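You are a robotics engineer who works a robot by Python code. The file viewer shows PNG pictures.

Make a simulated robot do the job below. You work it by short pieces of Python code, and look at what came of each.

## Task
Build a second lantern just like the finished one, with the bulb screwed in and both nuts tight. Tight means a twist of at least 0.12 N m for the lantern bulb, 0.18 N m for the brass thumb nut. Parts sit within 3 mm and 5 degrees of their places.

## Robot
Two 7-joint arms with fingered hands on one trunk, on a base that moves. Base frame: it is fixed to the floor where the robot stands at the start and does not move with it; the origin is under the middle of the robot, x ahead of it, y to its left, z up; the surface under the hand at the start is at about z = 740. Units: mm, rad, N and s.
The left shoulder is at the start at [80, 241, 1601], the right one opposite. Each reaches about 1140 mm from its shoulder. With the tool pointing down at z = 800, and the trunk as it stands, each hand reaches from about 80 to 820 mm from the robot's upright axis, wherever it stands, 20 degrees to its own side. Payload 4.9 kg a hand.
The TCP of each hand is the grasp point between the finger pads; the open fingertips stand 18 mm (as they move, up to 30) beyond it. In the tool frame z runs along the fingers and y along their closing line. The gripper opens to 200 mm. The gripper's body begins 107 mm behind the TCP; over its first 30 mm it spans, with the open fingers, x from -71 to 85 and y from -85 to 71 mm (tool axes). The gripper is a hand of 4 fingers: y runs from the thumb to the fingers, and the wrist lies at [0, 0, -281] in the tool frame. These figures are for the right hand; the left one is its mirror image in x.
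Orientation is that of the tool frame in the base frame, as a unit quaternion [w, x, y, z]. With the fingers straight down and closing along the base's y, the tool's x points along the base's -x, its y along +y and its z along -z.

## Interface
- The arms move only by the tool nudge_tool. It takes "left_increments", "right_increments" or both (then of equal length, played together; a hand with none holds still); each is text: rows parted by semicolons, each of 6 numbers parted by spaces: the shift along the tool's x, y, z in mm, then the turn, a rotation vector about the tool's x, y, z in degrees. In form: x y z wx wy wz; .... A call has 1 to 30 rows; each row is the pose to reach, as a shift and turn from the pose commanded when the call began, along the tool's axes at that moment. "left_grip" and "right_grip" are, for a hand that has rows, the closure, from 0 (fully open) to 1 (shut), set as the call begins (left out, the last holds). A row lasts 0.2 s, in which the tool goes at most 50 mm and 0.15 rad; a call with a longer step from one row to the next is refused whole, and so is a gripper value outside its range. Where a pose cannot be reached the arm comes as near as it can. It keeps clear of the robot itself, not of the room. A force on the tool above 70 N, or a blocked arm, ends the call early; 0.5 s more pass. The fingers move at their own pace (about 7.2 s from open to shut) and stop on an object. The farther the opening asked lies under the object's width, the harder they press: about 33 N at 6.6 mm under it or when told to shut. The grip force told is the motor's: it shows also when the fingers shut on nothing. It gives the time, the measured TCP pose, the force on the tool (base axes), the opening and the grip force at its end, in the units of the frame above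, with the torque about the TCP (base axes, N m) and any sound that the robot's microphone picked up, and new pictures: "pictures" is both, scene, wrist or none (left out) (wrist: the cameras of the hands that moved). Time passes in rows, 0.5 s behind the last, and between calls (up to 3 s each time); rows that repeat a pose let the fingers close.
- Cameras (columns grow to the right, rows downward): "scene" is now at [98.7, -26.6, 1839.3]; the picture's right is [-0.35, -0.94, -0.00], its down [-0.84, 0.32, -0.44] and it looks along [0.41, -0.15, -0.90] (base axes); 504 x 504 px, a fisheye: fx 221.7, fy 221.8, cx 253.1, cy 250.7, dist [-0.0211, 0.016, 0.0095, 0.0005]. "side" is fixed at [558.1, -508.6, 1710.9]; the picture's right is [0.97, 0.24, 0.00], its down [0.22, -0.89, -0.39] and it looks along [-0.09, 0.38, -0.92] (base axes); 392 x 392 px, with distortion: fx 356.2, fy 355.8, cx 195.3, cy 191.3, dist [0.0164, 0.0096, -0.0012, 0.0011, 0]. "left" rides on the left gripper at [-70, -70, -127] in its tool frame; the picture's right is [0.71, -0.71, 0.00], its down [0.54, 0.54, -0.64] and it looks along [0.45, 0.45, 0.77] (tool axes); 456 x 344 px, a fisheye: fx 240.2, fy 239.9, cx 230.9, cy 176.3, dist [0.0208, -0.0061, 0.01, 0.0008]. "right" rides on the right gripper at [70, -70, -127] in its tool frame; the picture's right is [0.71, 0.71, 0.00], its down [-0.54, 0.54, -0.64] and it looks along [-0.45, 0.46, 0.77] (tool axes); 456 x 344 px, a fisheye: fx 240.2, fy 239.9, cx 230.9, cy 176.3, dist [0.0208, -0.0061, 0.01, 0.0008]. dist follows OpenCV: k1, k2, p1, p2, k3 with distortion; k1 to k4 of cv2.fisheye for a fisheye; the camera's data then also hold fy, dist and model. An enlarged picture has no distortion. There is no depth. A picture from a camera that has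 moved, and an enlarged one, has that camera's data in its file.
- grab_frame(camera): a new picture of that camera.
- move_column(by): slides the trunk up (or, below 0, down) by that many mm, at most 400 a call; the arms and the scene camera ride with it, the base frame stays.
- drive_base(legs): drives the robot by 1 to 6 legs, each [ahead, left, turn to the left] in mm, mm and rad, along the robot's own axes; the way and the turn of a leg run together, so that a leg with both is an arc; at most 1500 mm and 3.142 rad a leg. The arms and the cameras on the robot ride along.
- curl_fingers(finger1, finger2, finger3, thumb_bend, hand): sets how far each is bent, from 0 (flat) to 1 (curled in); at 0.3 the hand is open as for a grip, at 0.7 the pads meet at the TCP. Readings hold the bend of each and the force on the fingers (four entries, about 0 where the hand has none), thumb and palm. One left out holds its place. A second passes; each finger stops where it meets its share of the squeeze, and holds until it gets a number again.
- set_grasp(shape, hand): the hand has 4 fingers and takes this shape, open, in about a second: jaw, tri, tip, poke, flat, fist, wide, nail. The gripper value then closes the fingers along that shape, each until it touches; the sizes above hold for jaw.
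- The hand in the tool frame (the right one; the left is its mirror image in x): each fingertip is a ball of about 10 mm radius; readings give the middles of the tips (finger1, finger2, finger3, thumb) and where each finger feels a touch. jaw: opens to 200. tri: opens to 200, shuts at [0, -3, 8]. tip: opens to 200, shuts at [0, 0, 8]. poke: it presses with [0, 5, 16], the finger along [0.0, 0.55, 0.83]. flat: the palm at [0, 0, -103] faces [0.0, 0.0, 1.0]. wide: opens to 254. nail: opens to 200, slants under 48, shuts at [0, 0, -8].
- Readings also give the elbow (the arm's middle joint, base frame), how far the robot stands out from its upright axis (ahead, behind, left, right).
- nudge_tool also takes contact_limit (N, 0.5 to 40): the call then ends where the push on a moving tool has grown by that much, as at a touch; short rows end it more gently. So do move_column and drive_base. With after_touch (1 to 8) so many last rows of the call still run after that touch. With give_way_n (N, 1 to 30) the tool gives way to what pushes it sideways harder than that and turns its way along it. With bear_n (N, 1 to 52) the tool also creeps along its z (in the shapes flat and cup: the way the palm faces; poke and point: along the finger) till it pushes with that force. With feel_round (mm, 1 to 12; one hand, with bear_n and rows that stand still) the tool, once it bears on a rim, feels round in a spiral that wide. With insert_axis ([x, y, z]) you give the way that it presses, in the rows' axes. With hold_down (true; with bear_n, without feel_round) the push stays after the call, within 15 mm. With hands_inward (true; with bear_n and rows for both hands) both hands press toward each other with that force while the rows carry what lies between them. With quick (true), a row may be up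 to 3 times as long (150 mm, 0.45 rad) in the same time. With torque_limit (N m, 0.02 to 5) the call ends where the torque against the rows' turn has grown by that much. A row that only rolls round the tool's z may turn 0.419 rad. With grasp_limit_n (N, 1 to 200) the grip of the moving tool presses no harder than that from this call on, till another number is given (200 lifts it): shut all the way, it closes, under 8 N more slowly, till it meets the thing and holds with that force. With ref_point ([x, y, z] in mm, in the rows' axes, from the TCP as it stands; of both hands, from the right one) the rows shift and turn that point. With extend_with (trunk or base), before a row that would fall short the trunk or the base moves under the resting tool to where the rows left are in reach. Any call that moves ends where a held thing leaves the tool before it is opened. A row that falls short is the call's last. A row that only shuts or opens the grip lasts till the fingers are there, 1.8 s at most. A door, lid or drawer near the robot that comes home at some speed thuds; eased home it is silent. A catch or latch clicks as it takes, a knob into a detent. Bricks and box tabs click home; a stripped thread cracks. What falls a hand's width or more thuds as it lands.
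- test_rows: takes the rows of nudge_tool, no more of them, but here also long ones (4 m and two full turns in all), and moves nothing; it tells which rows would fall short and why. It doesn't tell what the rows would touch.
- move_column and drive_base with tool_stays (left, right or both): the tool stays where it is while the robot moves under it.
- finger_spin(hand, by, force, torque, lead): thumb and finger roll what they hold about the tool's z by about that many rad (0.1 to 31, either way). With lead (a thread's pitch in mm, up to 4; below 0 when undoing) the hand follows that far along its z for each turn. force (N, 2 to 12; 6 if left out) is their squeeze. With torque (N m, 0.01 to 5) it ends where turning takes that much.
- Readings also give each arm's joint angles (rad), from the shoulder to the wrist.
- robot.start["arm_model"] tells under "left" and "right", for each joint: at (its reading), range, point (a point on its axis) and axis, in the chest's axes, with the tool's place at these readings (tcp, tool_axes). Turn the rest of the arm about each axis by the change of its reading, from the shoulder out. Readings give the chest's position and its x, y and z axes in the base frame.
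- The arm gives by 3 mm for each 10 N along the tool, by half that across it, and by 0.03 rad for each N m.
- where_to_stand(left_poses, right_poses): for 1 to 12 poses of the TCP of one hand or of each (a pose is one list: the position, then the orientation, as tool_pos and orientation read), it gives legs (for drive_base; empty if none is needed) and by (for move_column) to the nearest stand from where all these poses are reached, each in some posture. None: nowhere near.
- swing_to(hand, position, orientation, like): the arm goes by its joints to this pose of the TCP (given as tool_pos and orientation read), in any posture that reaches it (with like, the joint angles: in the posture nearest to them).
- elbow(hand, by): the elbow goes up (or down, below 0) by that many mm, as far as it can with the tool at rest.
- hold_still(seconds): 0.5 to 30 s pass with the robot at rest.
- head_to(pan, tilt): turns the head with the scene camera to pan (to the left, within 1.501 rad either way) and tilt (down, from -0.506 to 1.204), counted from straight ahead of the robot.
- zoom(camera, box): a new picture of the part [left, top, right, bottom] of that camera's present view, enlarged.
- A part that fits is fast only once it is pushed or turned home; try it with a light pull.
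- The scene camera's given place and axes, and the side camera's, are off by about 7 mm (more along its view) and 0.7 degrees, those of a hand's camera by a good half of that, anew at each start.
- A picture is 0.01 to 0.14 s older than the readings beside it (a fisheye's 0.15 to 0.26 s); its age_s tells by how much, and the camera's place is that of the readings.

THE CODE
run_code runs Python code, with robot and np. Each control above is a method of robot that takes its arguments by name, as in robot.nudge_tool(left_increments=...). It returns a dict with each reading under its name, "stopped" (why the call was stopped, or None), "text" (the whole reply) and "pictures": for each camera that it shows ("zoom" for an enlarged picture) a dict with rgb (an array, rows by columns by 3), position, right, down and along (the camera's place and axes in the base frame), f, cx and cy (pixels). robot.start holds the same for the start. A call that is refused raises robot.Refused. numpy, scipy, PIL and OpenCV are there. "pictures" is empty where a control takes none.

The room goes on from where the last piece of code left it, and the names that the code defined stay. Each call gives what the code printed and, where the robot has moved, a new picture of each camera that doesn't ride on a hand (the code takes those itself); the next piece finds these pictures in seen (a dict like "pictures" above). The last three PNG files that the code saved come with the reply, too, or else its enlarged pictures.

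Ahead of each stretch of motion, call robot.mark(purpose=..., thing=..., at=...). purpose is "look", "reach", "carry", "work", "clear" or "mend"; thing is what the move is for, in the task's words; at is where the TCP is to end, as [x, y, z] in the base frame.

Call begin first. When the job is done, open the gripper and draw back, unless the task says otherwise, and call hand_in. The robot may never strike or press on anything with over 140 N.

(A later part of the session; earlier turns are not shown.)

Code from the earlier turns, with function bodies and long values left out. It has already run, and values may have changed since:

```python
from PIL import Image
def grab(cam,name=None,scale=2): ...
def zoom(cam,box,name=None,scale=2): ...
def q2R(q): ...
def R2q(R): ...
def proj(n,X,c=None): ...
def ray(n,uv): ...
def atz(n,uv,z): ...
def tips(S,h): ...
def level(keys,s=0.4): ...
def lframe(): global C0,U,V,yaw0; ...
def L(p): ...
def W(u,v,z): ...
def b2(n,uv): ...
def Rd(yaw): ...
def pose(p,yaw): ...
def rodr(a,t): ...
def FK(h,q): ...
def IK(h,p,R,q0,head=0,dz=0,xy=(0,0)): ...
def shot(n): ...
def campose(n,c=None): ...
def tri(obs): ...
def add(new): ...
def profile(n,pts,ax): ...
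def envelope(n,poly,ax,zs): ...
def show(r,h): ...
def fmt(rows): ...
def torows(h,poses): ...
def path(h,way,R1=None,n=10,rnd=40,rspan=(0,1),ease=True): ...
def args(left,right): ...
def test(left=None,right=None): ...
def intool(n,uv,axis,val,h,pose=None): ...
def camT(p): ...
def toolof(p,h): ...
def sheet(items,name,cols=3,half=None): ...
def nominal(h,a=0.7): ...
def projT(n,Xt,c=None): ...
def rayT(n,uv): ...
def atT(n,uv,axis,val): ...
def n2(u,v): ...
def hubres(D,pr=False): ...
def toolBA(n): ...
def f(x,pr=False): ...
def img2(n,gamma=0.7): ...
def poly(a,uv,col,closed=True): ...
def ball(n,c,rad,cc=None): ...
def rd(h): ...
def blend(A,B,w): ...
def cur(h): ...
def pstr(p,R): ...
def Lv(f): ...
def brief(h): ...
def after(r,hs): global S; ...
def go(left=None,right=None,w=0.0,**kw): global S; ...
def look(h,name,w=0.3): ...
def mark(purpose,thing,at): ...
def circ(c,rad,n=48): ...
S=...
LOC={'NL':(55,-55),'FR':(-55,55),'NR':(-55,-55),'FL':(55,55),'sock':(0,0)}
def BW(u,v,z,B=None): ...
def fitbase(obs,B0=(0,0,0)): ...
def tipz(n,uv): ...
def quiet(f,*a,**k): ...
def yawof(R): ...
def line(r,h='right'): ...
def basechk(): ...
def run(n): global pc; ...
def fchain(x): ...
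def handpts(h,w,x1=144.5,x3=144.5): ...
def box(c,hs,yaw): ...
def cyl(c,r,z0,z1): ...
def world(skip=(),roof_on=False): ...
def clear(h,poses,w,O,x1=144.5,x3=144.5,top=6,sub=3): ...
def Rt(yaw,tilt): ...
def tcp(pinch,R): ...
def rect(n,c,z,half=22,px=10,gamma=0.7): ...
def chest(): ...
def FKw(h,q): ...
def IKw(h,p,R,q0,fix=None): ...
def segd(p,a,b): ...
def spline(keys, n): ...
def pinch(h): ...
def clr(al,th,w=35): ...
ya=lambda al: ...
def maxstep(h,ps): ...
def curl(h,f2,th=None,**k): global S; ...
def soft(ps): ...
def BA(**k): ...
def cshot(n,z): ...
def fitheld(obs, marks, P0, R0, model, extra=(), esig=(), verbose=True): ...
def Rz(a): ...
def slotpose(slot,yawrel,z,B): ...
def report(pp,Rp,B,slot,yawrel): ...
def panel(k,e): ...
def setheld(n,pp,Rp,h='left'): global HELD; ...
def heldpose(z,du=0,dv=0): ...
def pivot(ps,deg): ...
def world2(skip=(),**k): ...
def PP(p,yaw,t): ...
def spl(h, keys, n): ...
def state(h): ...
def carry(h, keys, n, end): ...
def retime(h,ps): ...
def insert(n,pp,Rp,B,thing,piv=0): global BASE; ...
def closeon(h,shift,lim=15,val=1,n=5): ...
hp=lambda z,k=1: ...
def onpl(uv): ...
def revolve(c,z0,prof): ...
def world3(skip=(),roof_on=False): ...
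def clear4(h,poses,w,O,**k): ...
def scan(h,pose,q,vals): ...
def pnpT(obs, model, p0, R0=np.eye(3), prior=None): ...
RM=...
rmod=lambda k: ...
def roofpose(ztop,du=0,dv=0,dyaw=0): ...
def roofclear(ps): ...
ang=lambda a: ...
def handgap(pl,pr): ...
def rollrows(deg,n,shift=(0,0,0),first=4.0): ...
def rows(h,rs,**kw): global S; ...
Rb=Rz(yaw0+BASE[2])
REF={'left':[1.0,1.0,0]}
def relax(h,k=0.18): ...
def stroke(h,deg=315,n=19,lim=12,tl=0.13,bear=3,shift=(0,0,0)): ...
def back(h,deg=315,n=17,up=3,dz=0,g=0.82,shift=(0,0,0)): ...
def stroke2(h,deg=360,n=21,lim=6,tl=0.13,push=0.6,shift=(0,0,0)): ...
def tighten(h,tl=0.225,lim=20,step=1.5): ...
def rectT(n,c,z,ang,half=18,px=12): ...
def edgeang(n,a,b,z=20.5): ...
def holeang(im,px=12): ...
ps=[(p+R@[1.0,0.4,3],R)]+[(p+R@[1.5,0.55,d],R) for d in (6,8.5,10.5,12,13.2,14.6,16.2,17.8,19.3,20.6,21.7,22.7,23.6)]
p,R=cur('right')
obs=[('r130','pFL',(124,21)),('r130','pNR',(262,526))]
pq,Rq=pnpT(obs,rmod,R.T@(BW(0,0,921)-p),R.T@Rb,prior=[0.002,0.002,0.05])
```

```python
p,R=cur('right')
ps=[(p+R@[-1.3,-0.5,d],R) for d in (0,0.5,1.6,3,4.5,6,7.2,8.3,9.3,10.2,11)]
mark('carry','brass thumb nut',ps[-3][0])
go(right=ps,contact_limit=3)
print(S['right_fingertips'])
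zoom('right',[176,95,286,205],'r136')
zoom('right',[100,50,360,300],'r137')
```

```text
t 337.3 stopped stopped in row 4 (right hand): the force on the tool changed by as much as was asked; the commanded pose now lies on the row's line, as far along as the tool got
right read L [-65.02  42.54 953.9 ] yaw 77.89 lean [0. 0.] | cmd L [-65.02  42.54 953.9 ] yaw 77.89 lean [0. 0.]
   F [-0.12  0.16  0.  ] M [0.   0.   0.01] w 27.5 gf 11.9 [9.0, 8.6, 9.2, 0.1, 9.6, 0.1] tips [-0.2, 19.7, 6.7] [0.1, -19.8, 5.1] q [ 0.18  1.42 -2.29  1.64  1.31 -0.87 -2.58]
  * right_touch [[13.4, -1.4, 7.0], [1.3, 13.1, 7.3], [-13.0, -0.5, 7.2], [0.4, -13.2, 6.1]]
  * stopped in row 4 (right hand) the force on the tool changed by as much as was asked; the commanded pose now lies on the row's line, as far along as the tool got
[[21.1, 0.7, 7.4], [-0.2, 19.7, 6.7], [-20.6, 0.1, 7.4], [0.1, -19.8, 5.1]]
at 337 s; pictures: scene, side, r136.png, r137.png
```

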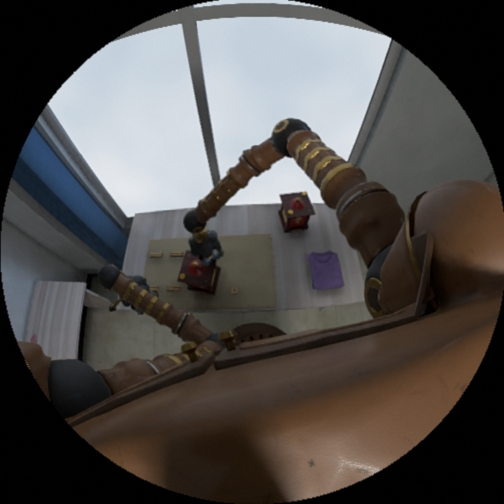

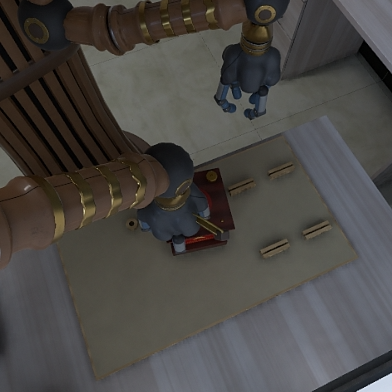

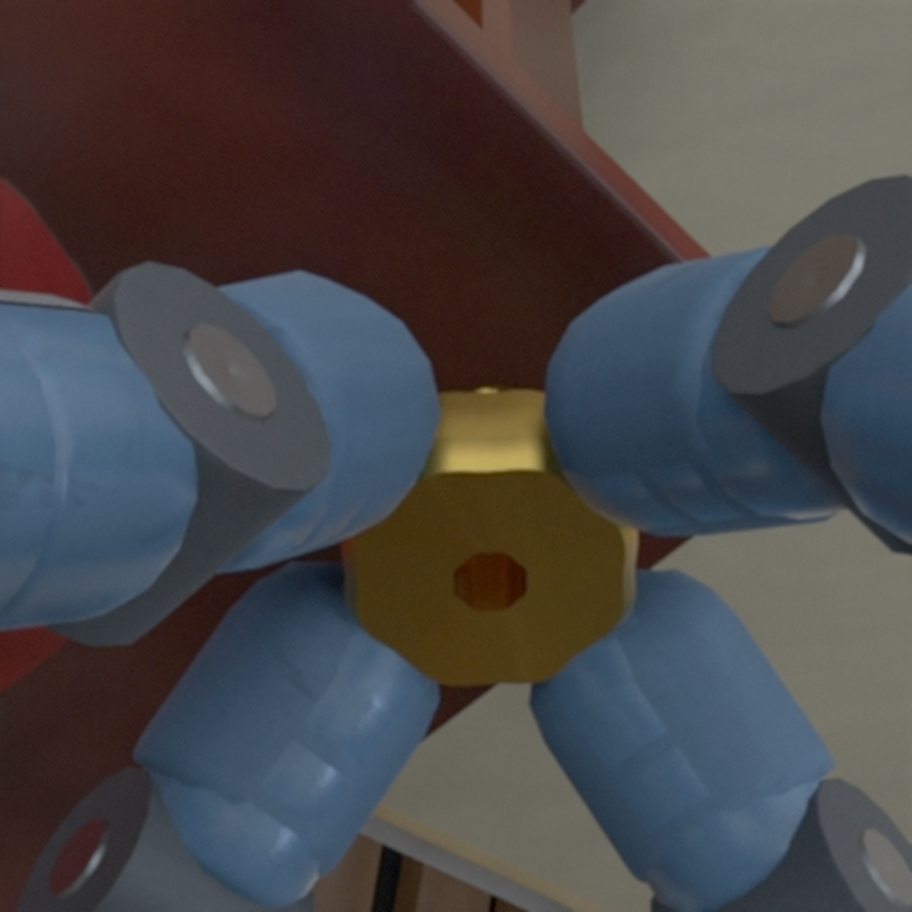

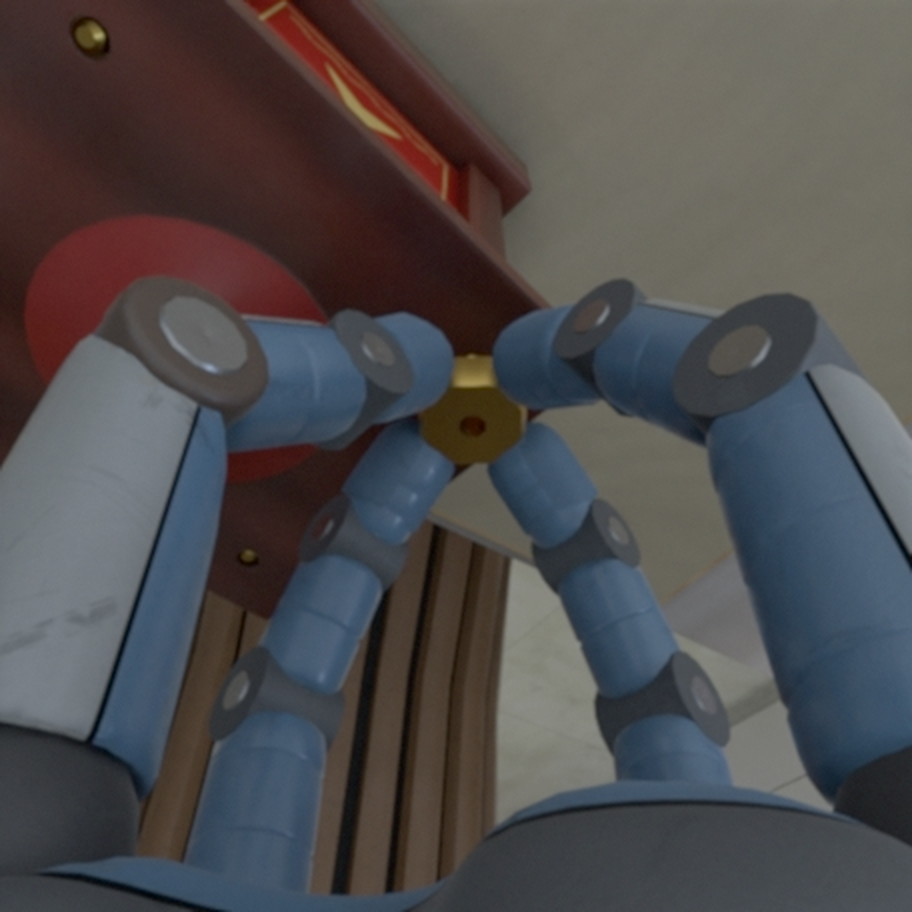

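```python
obs=[('r137','pFL',(90,36)),('r137','pNR',(248,556))]
pq,Rq=pnpT(obs,rmod,R.T@(BW(0,0,921)-p),R.T@Rb,prior=[0.002,0.002,0.05]); print('stud tip',pq+Rq@rmod('sFR'))
for zt in (1.5,2.2,3.5,4.5):
    n_=atT('r136',(490,581),2,zt); s_=atT('r136',(487,416),2,zt+14.3+14); print(zt,np.round(n_,2),np.round(s_,2),np.round((s_-n_)[:2],2))
# near edge of the stud's foot, to check the 3 mm radius
for n,e in (('r136',(487,387)),('r129',(504,311)),('l111',(459,282))):
    z={'r136':30.5,'r129':45,'l111':46.2}[n]; q=atT(n,e,2,z); t,_=rayT(n,e); d=(q-t)[:2]; d/=np.linalg.norm(d); print(n,np.round(q[:2]+3*d,2))
a=np.hstack([np.asarray(Image.open(n+'.png'))[y:y+340,320:660] for n,y in (('r127',265),('r128',285),('r136',365))]); Image.fromarray(a).resize((2040,680),Image.LANCZOS).save('cmp.png')
```

```text
res [ 0. -0. -0.  0.  0.  0. -0.] 
 p [-55.36 -52.44  30.36] rot deg [ 0.    0.   -0.06]
stud tip [ 0.27  1.92 16.36]
1.5 [1.52 0.2  1.5 ] [ 0.64  0.89 29.8 ] [-0.88  0.7 ]
2.2 [1.15 0.58 2.2 ] [ 0.34  1.21 30.5 ] [-0.82  0.63]
3.5 [0.47 1.3  3.5 ] [-0.23  1.81 31.8 ] [-0.7   0.51]
4.5 [-0.05  1.85  4.5 ] [-0.67  2.26 32.8 ] [-0.61  0.41]
r136 [0.58 0.99]
r129 [2.1  2.11]
l111 [-0.59  0.81]
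at 337 s; pictures: none, as the robot has not moved
```

```python
Image.fromarray(a).resize((1530,510),Image.LANCZOS).save('cmp2.png')
for n,z,hc,nt,nb,ft in (('r127',6.2,(491,476),(490,364),(490,285),(492,578)),('r136',2.2,(490,581),(490,473),(490,391),(490,683))):
    c=atT(n,hc,2,z); a1=atT(n,nt,2,z); a2=atT(n,nb,2,z+11); a3=atT(n,ft,2,z); print(n,np.linalg.norm((a1-c)[:2]),np.linalg.norm((a2-c)[:2]),np.linalg.norm((a3-c)[:2]))
```

```text
r127 11.753914165798824 12.822726572959391 11.714737047946635
r136 11.29728736188266 12.473397678164439 11.67598748688932
at 337 s; pictures: cmp2.png
```

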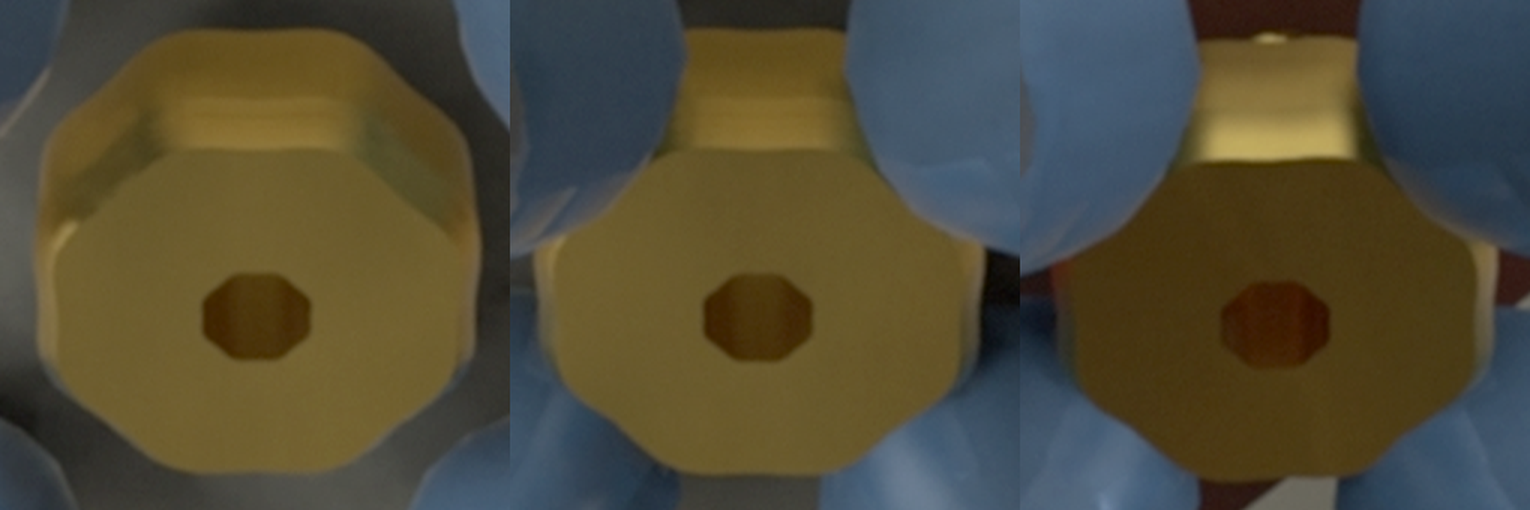

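```python
p,R=cur('right')
ps=[(p+R@[-0.95,0.8,d],R) for d in (-0.2,0.4,1.5,3,4.5,6,7.2,8.3,9.3,10.2,11)]
mark('carry','brass thumb nut',ps[-3][0])
go(right=ps,contact_limit=3.5)
print(S['right_fingertips'])
zoom('right',[176,95,286,205],'r138')
zoom('right',[100,50,360,300],'r139')
```

```text
t 339.7 stopped stopped in row 10 (right hand): the force on the tool changed by as much as was asked; the commanded pose now lies on the row's line, as far along as the tool got
right read L [-66.27  41.71 944.1 ] yaw 77.89 lean [ 0.07 -0.15] | cmd L [-66.27  41.71 944.1 ] yaw 77.89 lean [ 0.07 -0.15]
   F [-1.04 -0.29 -0.7 ] M [ 0.01 -0.02 -0.03] w 27.5 gf 12.1 [9.3, 9.5, 9.0, 0.1, 9.2, 0.1] tips [-0.2, 19.7, 6.7] [0.1, -19.8, 5.1] q [ 0.18  1.41 -2.3   1.62  1.3  -0.87 -2.58]
  * right_touch [[12.5, 0.0, 6.7], [-0.9, 13.0, 7.2], [-12.3, -0.3, 6.5], [0.4, -12.5, 5.9]]
  * stopped in row 10 (right hand) the force on the tool changed by as much as was asked; the commanded pose now lies on the row's line, as far along as the tool got
[[20.0, 0.4, 6.7], [-0.2, 19.7, 6.7], [-20.1, -1.0, 7.6], [0.1, -19.8, 5.1]]
at 340 s; pictures: scene, side, r138.png, r139.png
```

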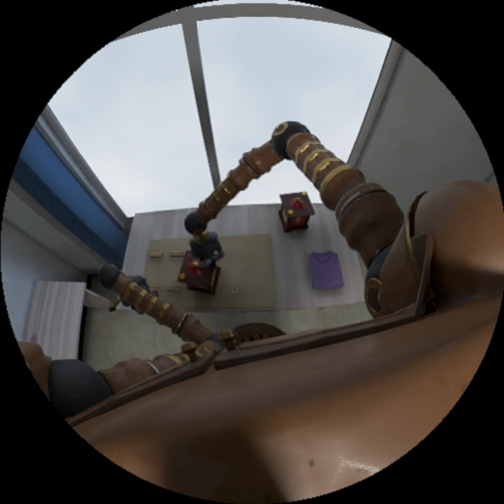

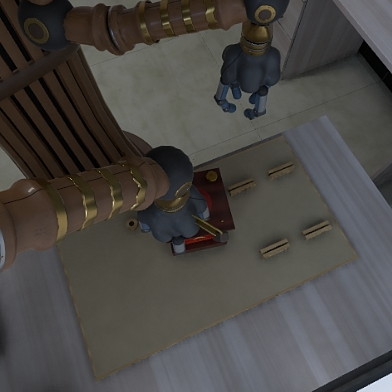

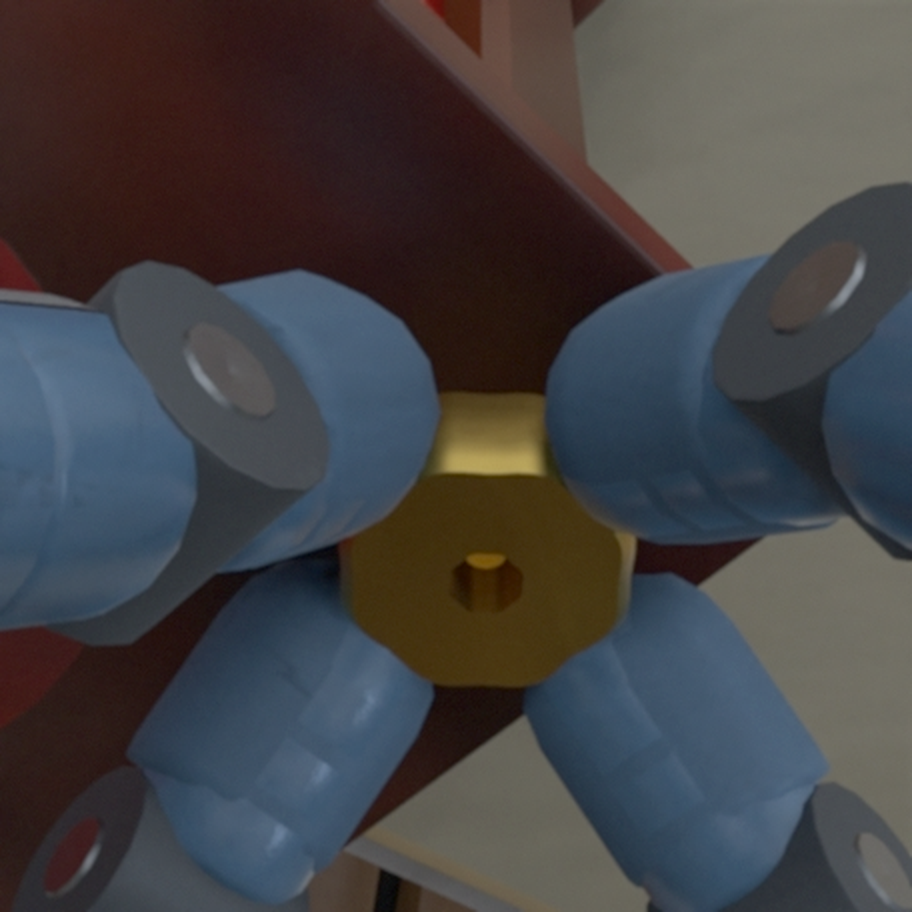

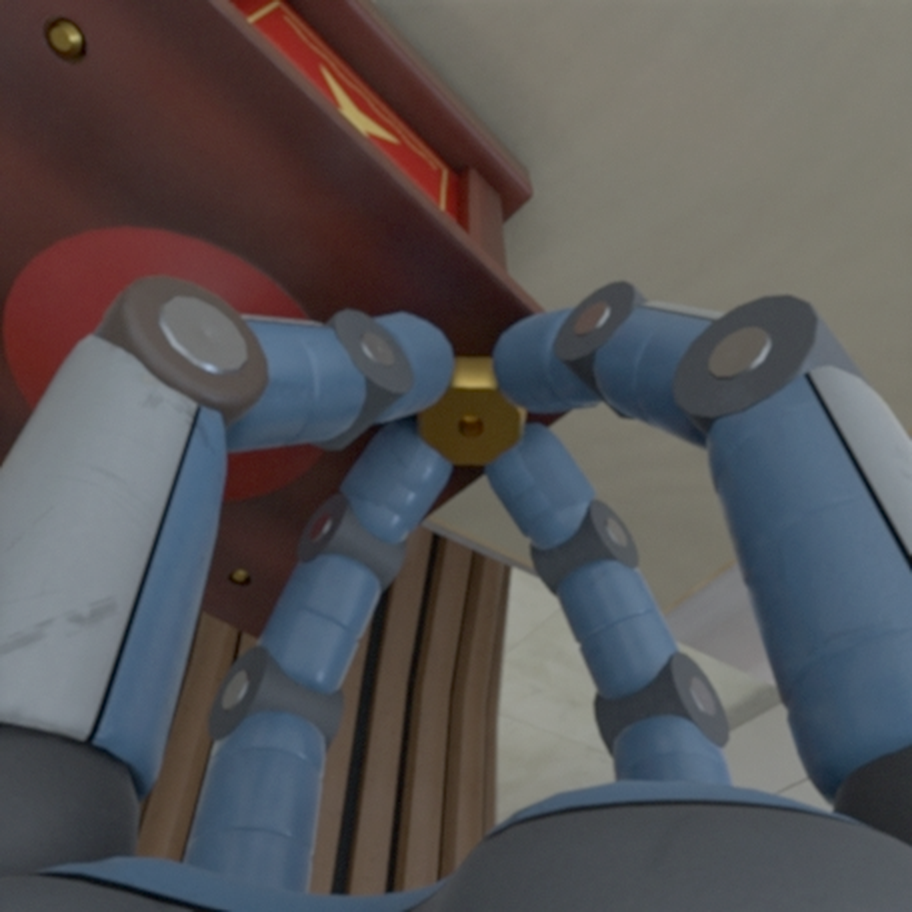

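```python
REF['right']=[0.1,0.1,0]
rs=rollrows(360,21,relax('right')); print(np.diff([r[5] for r in rs]).max())
t=robot.test_rows(right_increments=fmt(rs))['text']; print(t)
if t.startswith('every row'):
    mark('work','brass thumb nut',cur('right')[0]-[0,0,2])
    rows('right',rs,ref_point=REF['right'],bear_n=2.5,torque_limit=0.14)
    print([(k,S[k]) for k in S if 'allow' in k])
    zoom('right',[176,95,286,205],'r140')
    zoom('right',[100,50,360,300],'r141')
    zoom('side',[140,180,240,280],'d140')
```

```text
21.603714501673664
every row is in reach
right fingertips at the last pose, as now bent (base frame): [[472.0, -312.0, 938.0], [447.0, -302.0, 938.0], [457.0, -275.0, 938.0], [483.0, -285.0, 939.0]]
t 345.6 stopped None
right read L [-65.67  41.92 941.1 ] yaw 77.57 lean [-0.08 -0.22] | cmd L [-65.67  41.92 941.1 ] yaw 77.57 lean [-0.08 -0.22]
   F [2.53 2.94 3.1 ] M [-0.06  0.05 -0.02] w 27.2 gf 11.8 [8.9, 8.0, 8.3, 0.1, 9.7, 0.1] tips [0.5, 19.0, 6.0] [0.1, -19.8, 5.1] q [ 0.32  0.31 -1.06  1.62  0.28 -1.76  2.87]
  * right_touch [[12.9, -0.8, 7.5], [0.6, 11.7, 5.5], [-12.4, 0.9, 6.5], [-0.9, -13.0, 5.9]]
   tips [[20.8, -0.2, 7.5], [0.5, 19.0, 6.0], [-19.0, -0.6, 7.6], [0.1, -19.8, 5.1]]
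[("right joints allow a turn about the tool's z of", [0.175, -6.283])]
at 346 s; pictures: scene, side, r140.png, r141.png, d140.png
```

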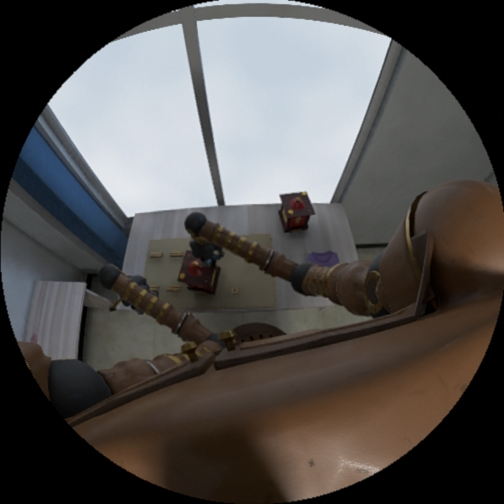

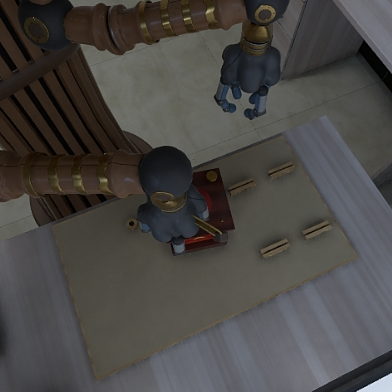

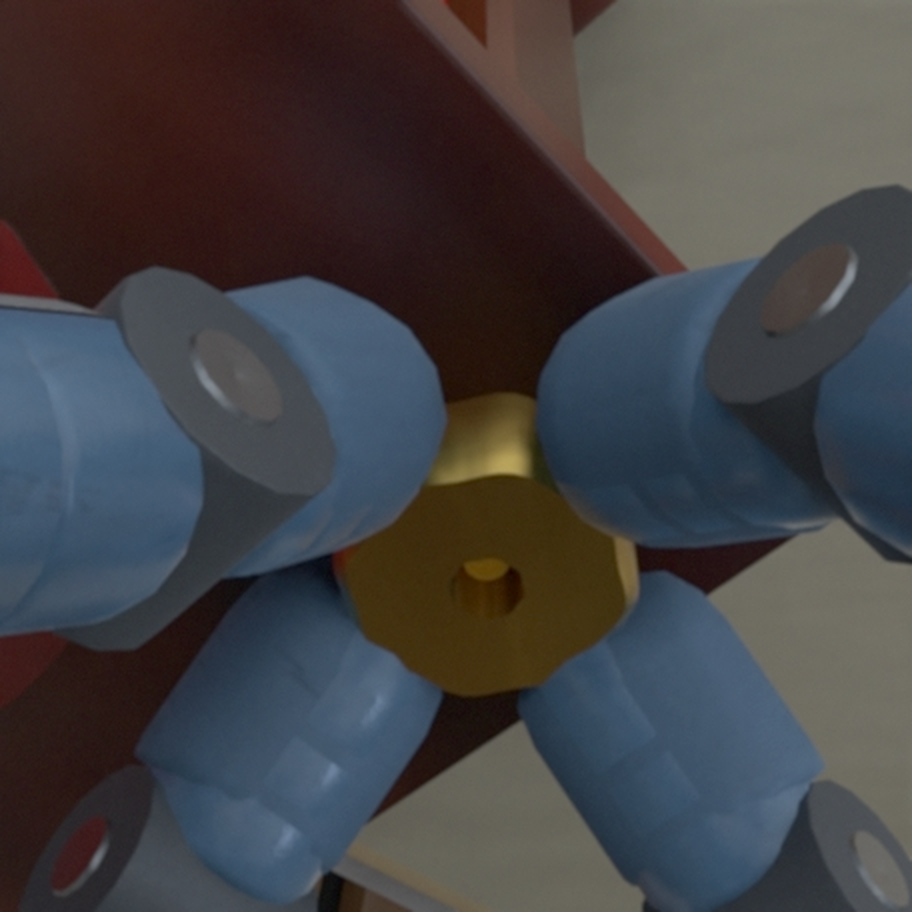

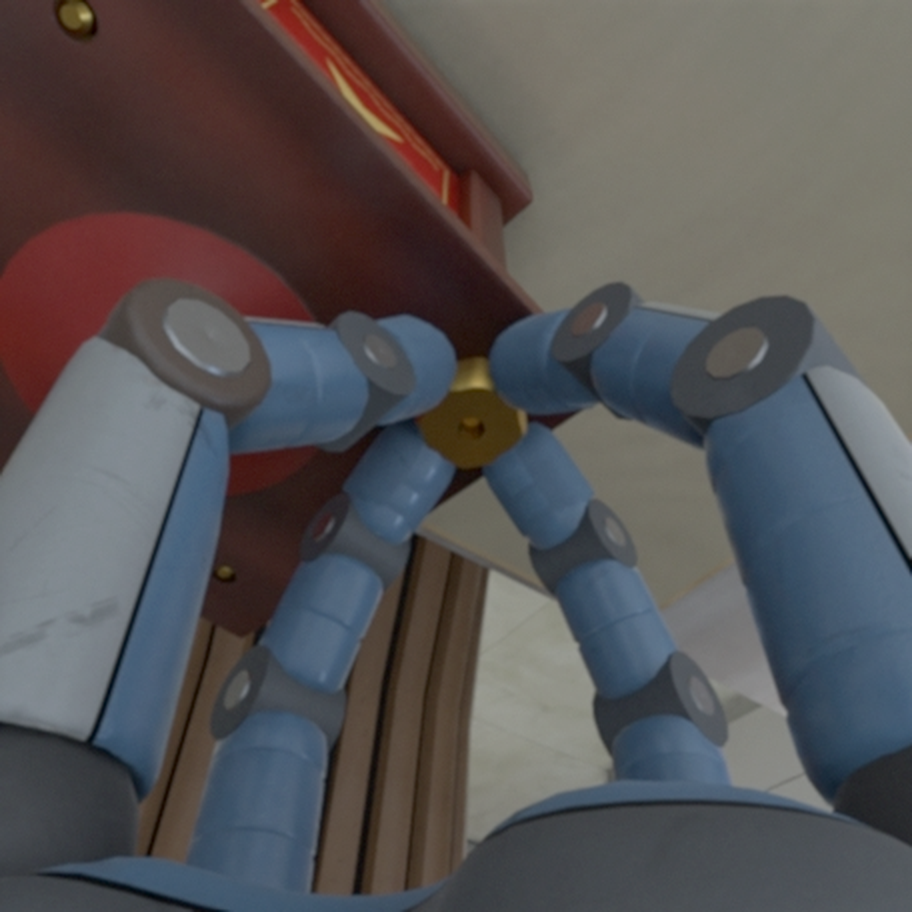

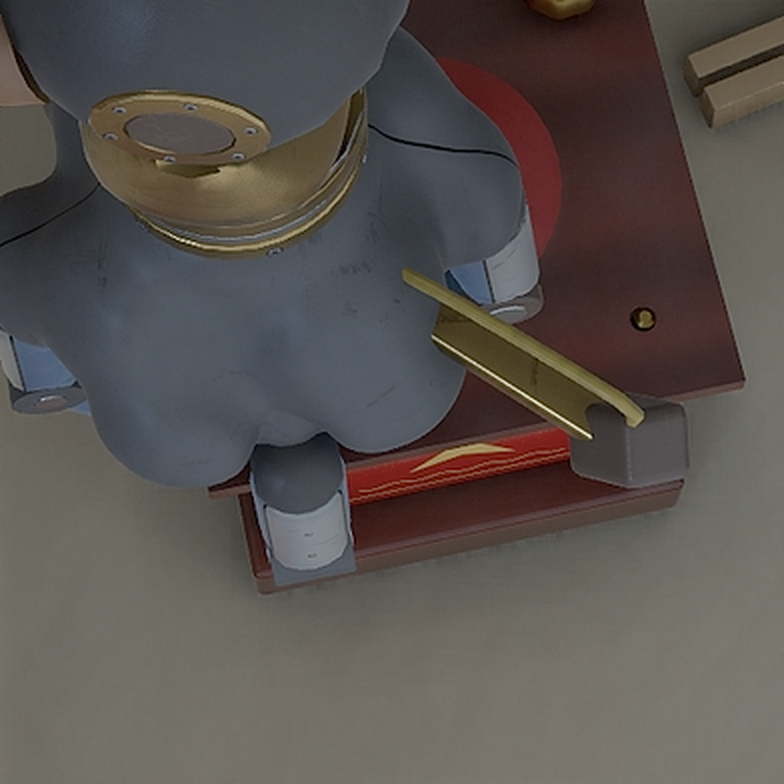

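```python
def back2(h,deg,n=15,pre=1.2,up=5,dz=0,g=0.82,shift=(0,0,0)):
    t=np.arange(1,n+1)/n; s=0.7*t+0.3*(3*t**2-2*t**3); x,y=shift[:2]
    rs=[np.r_[x,y,-pre,0,0,0]]*3+[np.r_[x,y,-up,0,0,-6]]+[np.r_[x,y,-up,0,0,-6-(deg-12)*k] for k in s]+[np.r_[x,y,dz,0,0,-deg]]
    return rows(h,rs,ref_point=REF[h],**{h+'_grip':g})
back2('right',331,n=16,pre=1.8,up=6.5,dz=-3.7,shift=relax('right',0.13))
zoom('right',[176,95,286,205],'r142')
if not S['stopped'] and np.linalg.norm(S['right_force'])<2.5: stroke2('right',331,n=19,lim=8,tl=0.14)
zoom('right',[176,95,286,205],'r143')
zoom('side',[140,180,240,280],'d143')
```

```text
t 350.1 stopped None
right read L [-66.5   42.17 944.9 ] yaw 49.08 lean [-0.09  0.24] | cmd L [-66.5   42.17 944.9 ] yaw 49.08 lean [-0.09  0.24]
   F [ 0.24  0.18 -0.1 ] M [-0.01 -0.02  0.  ] w 36.6 gf 0.0 [0.0, 0.0, 0.0, 0.0, 0.0, 0.0] tips [-0.8, 28.8, 7.5] [0.3, -28.6, 8.2] q [ 0.29  1.26 -2.13  1.63  1.17 -1.06 -2.15]
   tips [[27.2, -0.3, 7.8], [-0.8, 28.8, 7.5], [-26.8, -0.2, 8.2], [0.3, -28.6, 8.2]]
t 355.8 stopped None
right read L [-66.72  40.99 944.3 ] yaw 77.63 lean [-0.04 -0.11] | cmd L [-66.72  40.99 944.3 ] yaw 77.63 lean [-0.04 -0.11]
   F [-2.18 -0.28 -0.9 ] M [0.03 0.02 0.04] w 21.7 gf 7.7 [7.6, 8.3, 6.7, 0.0, 6.7, 0.0] tips [-0.2, 19.9, 7.5] [0.1, -21.2, 8.4] q [ 0.33  0.32 -1.07  1.62  0.28 -1.77  2.87]
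  * right_touch [[12.6, 1.1, 7.3], [-0.8, 13.0, 8.3], [-12.4, -0.5, 8.0], [1.3, -13.1, 7.9]]
   tips [[19.6, 0.4, 7.7], [-0.2, 19.9, 7.5], [-19.9, 0.0, 8.4], [0.1, -21.2, 8.4]]
at 356 s; pictures: scene, side, r142.png, r143.png, d143.png
```

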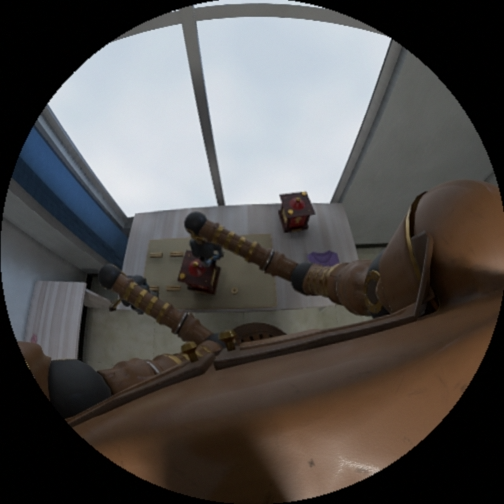

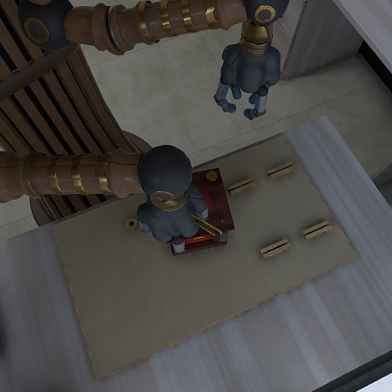

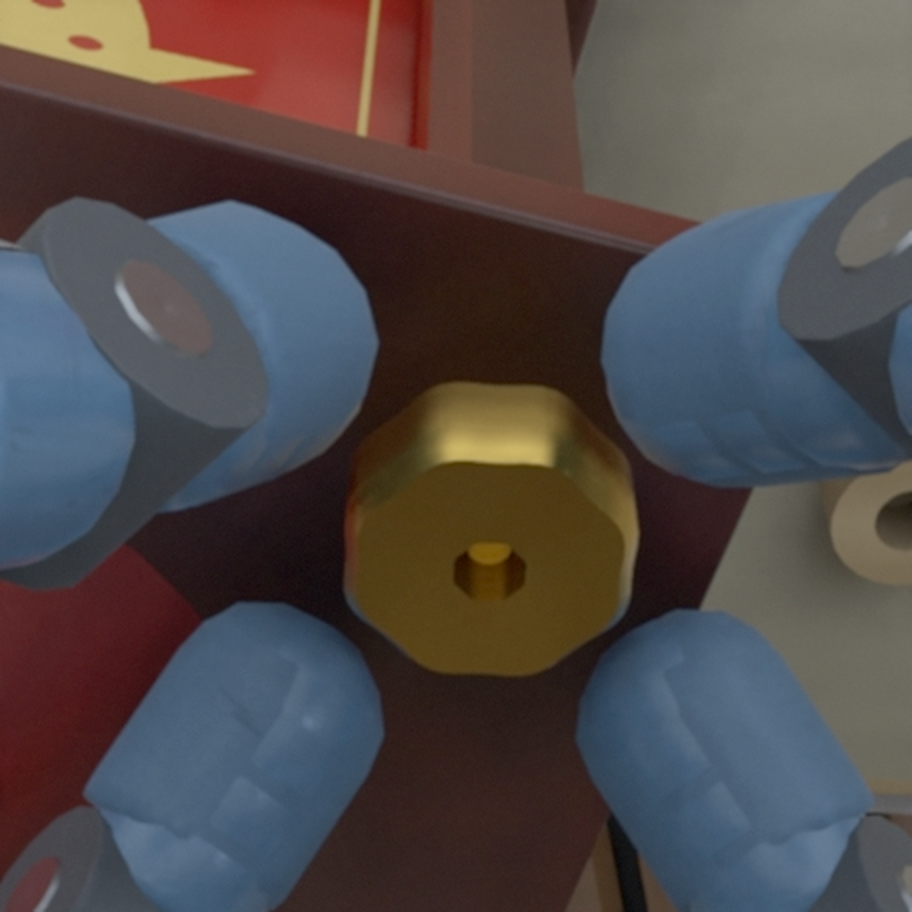

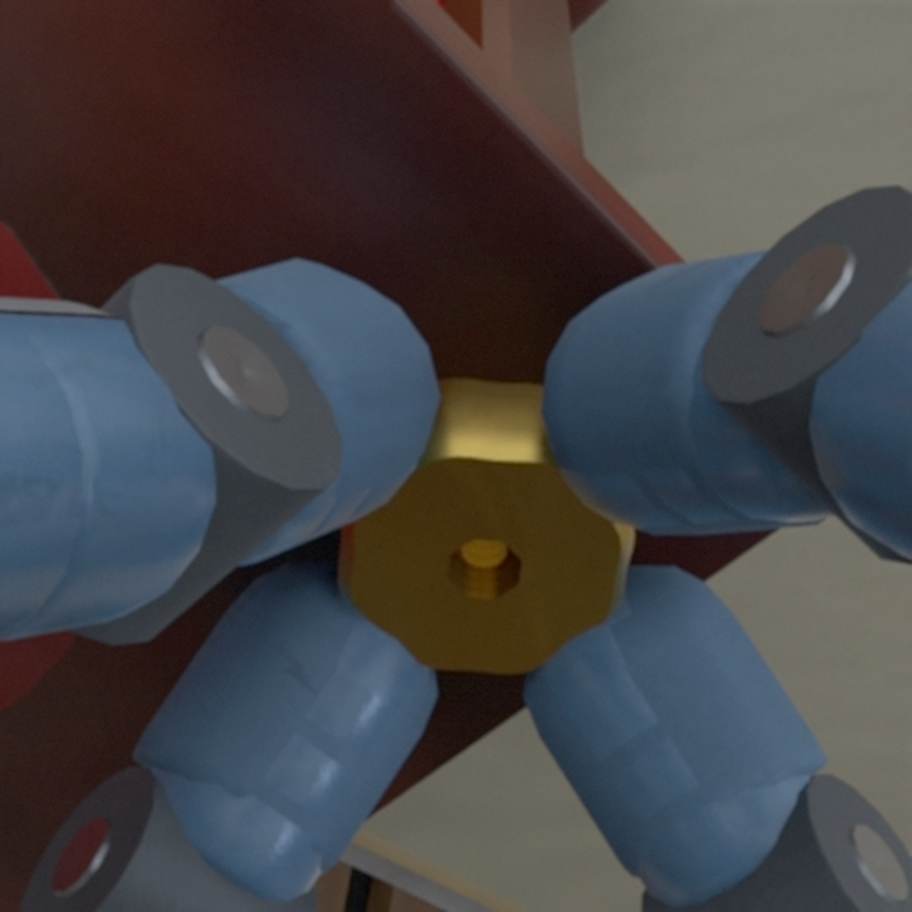

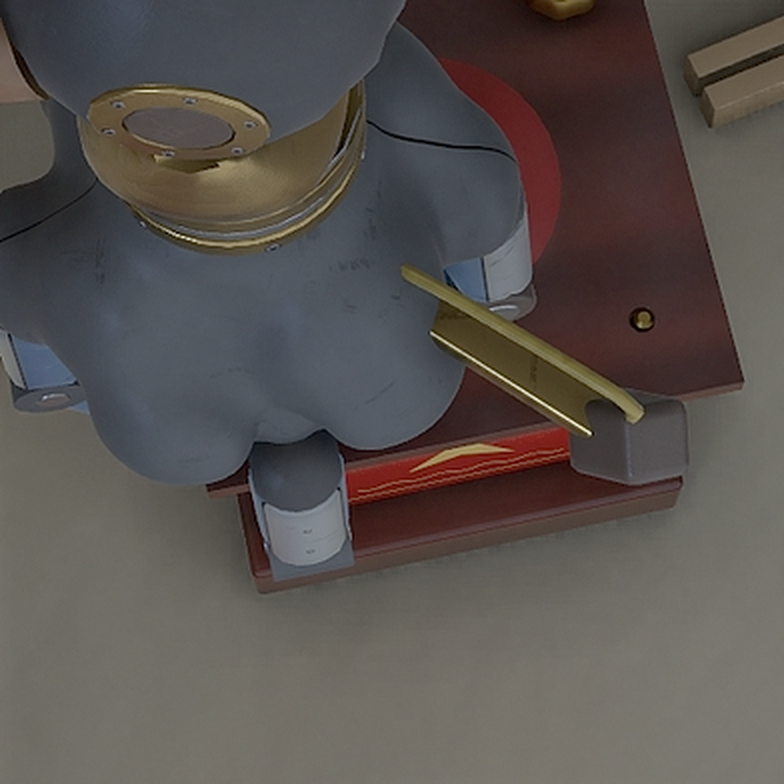

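```python
back('right',357,up=3.5,dz=0,shift=relax('right',0.13))
if not S['stopped'] and np.linalg.norm(S['right_force'])<2.5: stroke2('right',357,lim=8,tl=0.14)
zoom('right',[176,95,286,205],'r144')
zoom('side',[140,180,240,280],'d144')
```

```text
t 361.3 stopped None
right read L [-67.07  41.1  945.  ] yaw 75.16 lean [-0.11  0.04] | cmd L [-67.07  41.1  945.  ] yaw 75.16 lean [-0.11  0.04]
   F [0.24 0.18 0.4 ] M [0.02 0.01 0.  ] w 34.4 gf 0.0 [0.1, 0.0, 0.0, 0.0, 0.1, 0.0] tips [0.0, 27.9, 9.0] [-0.2, -26.6, 8.0] q [ 0.26  1.31 -2.18  1.63  1.21 -1.   -2.58]
   tips [[27.9, -0.6, 7.3], [0.0, 27.9, 9.0], [-28.4, -0.4, 8.1], [-0.2, -26.6, 8.0]]
t 367.3 stopped None
right read L [-66.15  41.05 943.8 ] yaw 77.48 lean [-0.15 -0.07] | cmd L [-66.15  41.05 943.8 ] yaw 77.48 lean [-0.15 -0.07]
   F [ 1.76  1.98 -0.1 ] M [-0.04 -0.02  0.04] w 24.8 gf 8.4 [7.0, 6.6, 6.5, 0.0, 7.2, 0.1] tips [0.6, 20.3, 7.8] [0.1, -21.1, 6.8] q [ 0.33  0.31 -1.06  1.62  0.28 -1.77  2.87]
  * right_touch [[12.9, 0.5, 7.0], [0.1, 13.4, 8.5], [-12.5, -0.1, 7.8], [-0.3, -14.8, 6.6]]
   tips [[19.7, -0.5, 6.6], [0.6, 20.3, 7.8], [-21.0, 0.7, 7.1], [0.1, -21.1, 6.8]]
at 367 s; pictures: scene, side, r144.png, d144.png
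```

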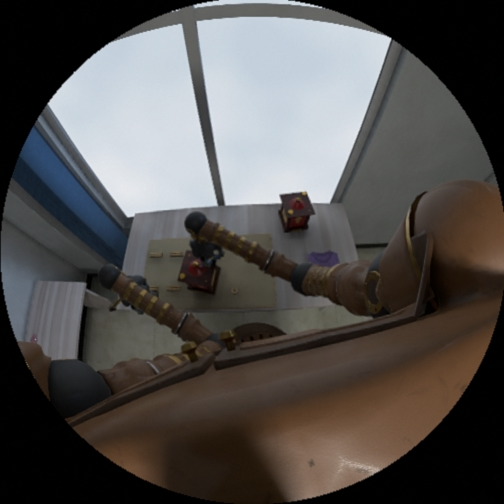

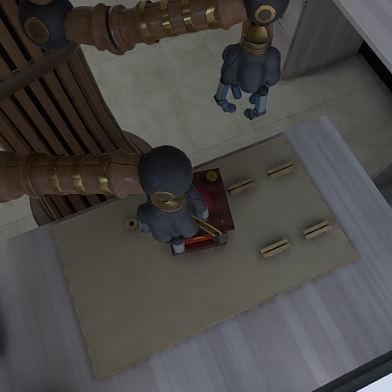

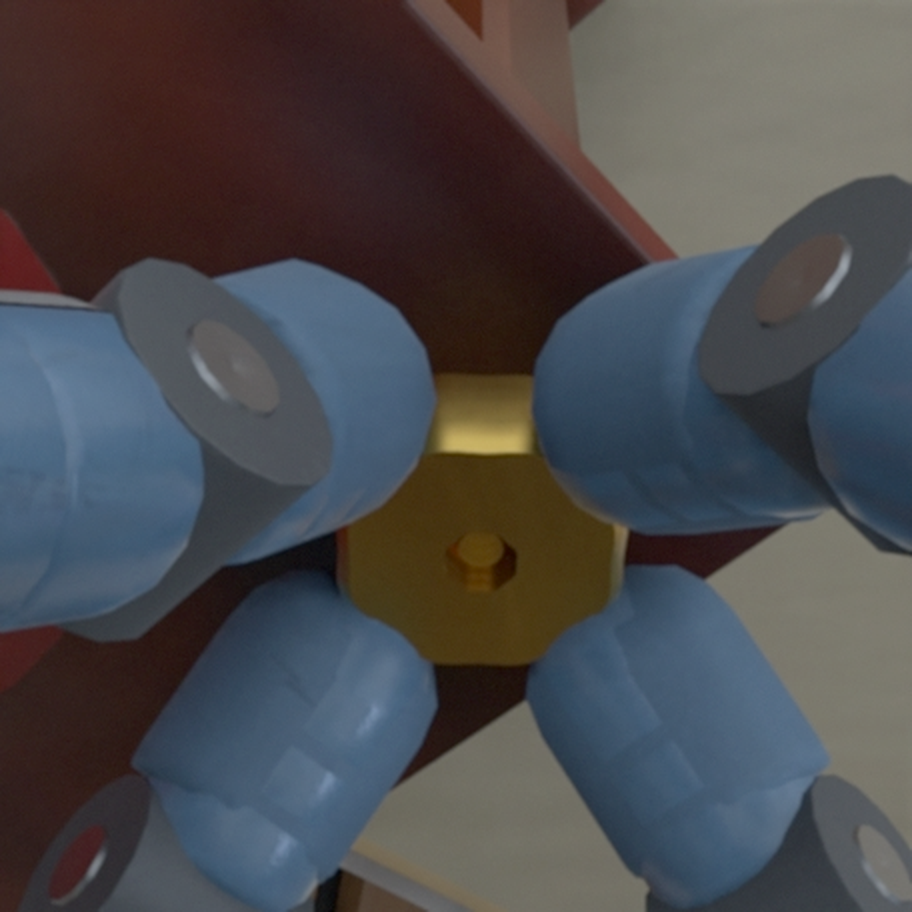

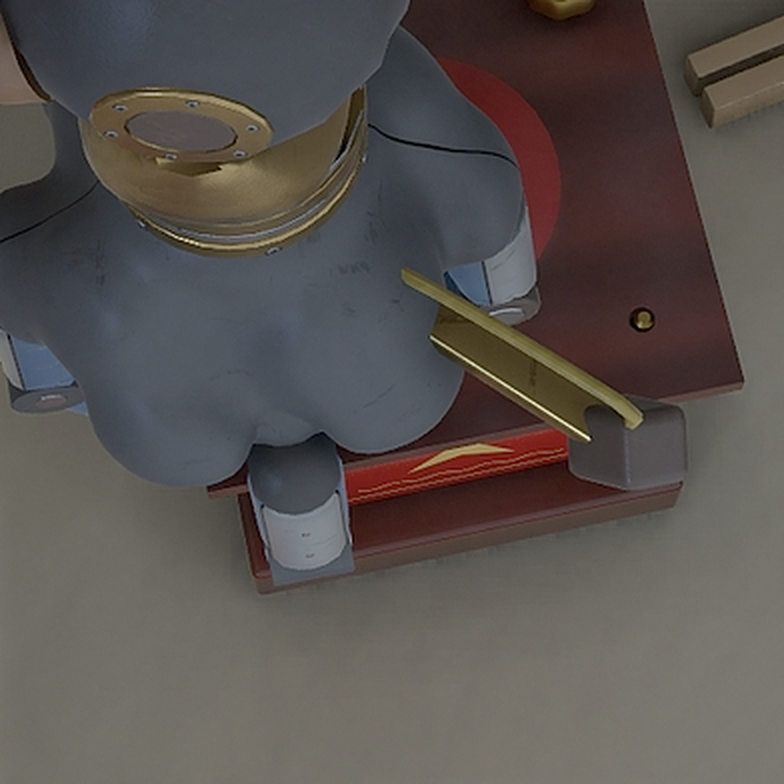

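```python
back('right',359,up=3.5,dz=0.3,shift=relax('right',0.1))
if not S['stopped'] and np.linalg.norm(S['right_force'])<2.5: stroke2('right',359,lim=8,tl=0.14)
zoom('right',[176,95,286,205],'r145')
zoom('right',[100,50,360,300],'r146')
zoom('side',[140,180,240,280],'d145')
```

```text
t 372.6 stopped None
right read L [-66.01  41.53 944.6 ] yaw 77.06 lean [-0.08 -0.22] | cmd L [-66.01  41.53 944.6 ] yaw 77.06 lean [-0.08 -0.22]
   F [-0.65  0.51 -0.3 ] M [-0.02 -0.   -0.02] w 37.6 gf 0.2 [0.1, 0.0, 0.1, 0.0, 0.0, 0.1] tips [0.3, 26.8, 7.9] [0.3, -28.3, 8.3] q [ 0.26  1.31 -2.19  1.62  1.22 -1.   -2.62]
   tips [[26.9, 0.3, 8.3], [0.3, 26.8, 7.9], [-26.0, 0.1, 8.0], [0.3, -28.3, 8.3]]
t 378.7 stopped None
right read L [-65.96  40.81 943.1 ] yaw 77.48 lean [-0.15 -0.07] | cmd L [-65.96  40.81 943.1 ] yaw 77.48 lean [-0.15 -0.07]
   F [-4.14  0.48  0.7 ] M [-0.01 -0.03  0.02] w 26.1 gf 7.9 [6.1, 7.4, 5.9, 0.1, 4.5, 0.1] tips [0.5, 21.3, 7.0] [0.4, -20.3, 7.1] q [ 0.33  0.32 -1.06  1.62  0.28 -1.77  2.88]
  * right_touch [[13.3, 0.4, 7.4], [-0.6, 14.3, 7.4], [-14.1, 0.9, 7.1], [-1.4, -13.4, 7.1]]
   tips [[20.0, 0.7, 7.2], [0.5, 21.3, 7.0], [-21.6, 0.1, 7.0], [0.4, -20.3, 7.1]]
at 379 s; pictures: scene, side, r145.png, r146.png, d145.png
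```

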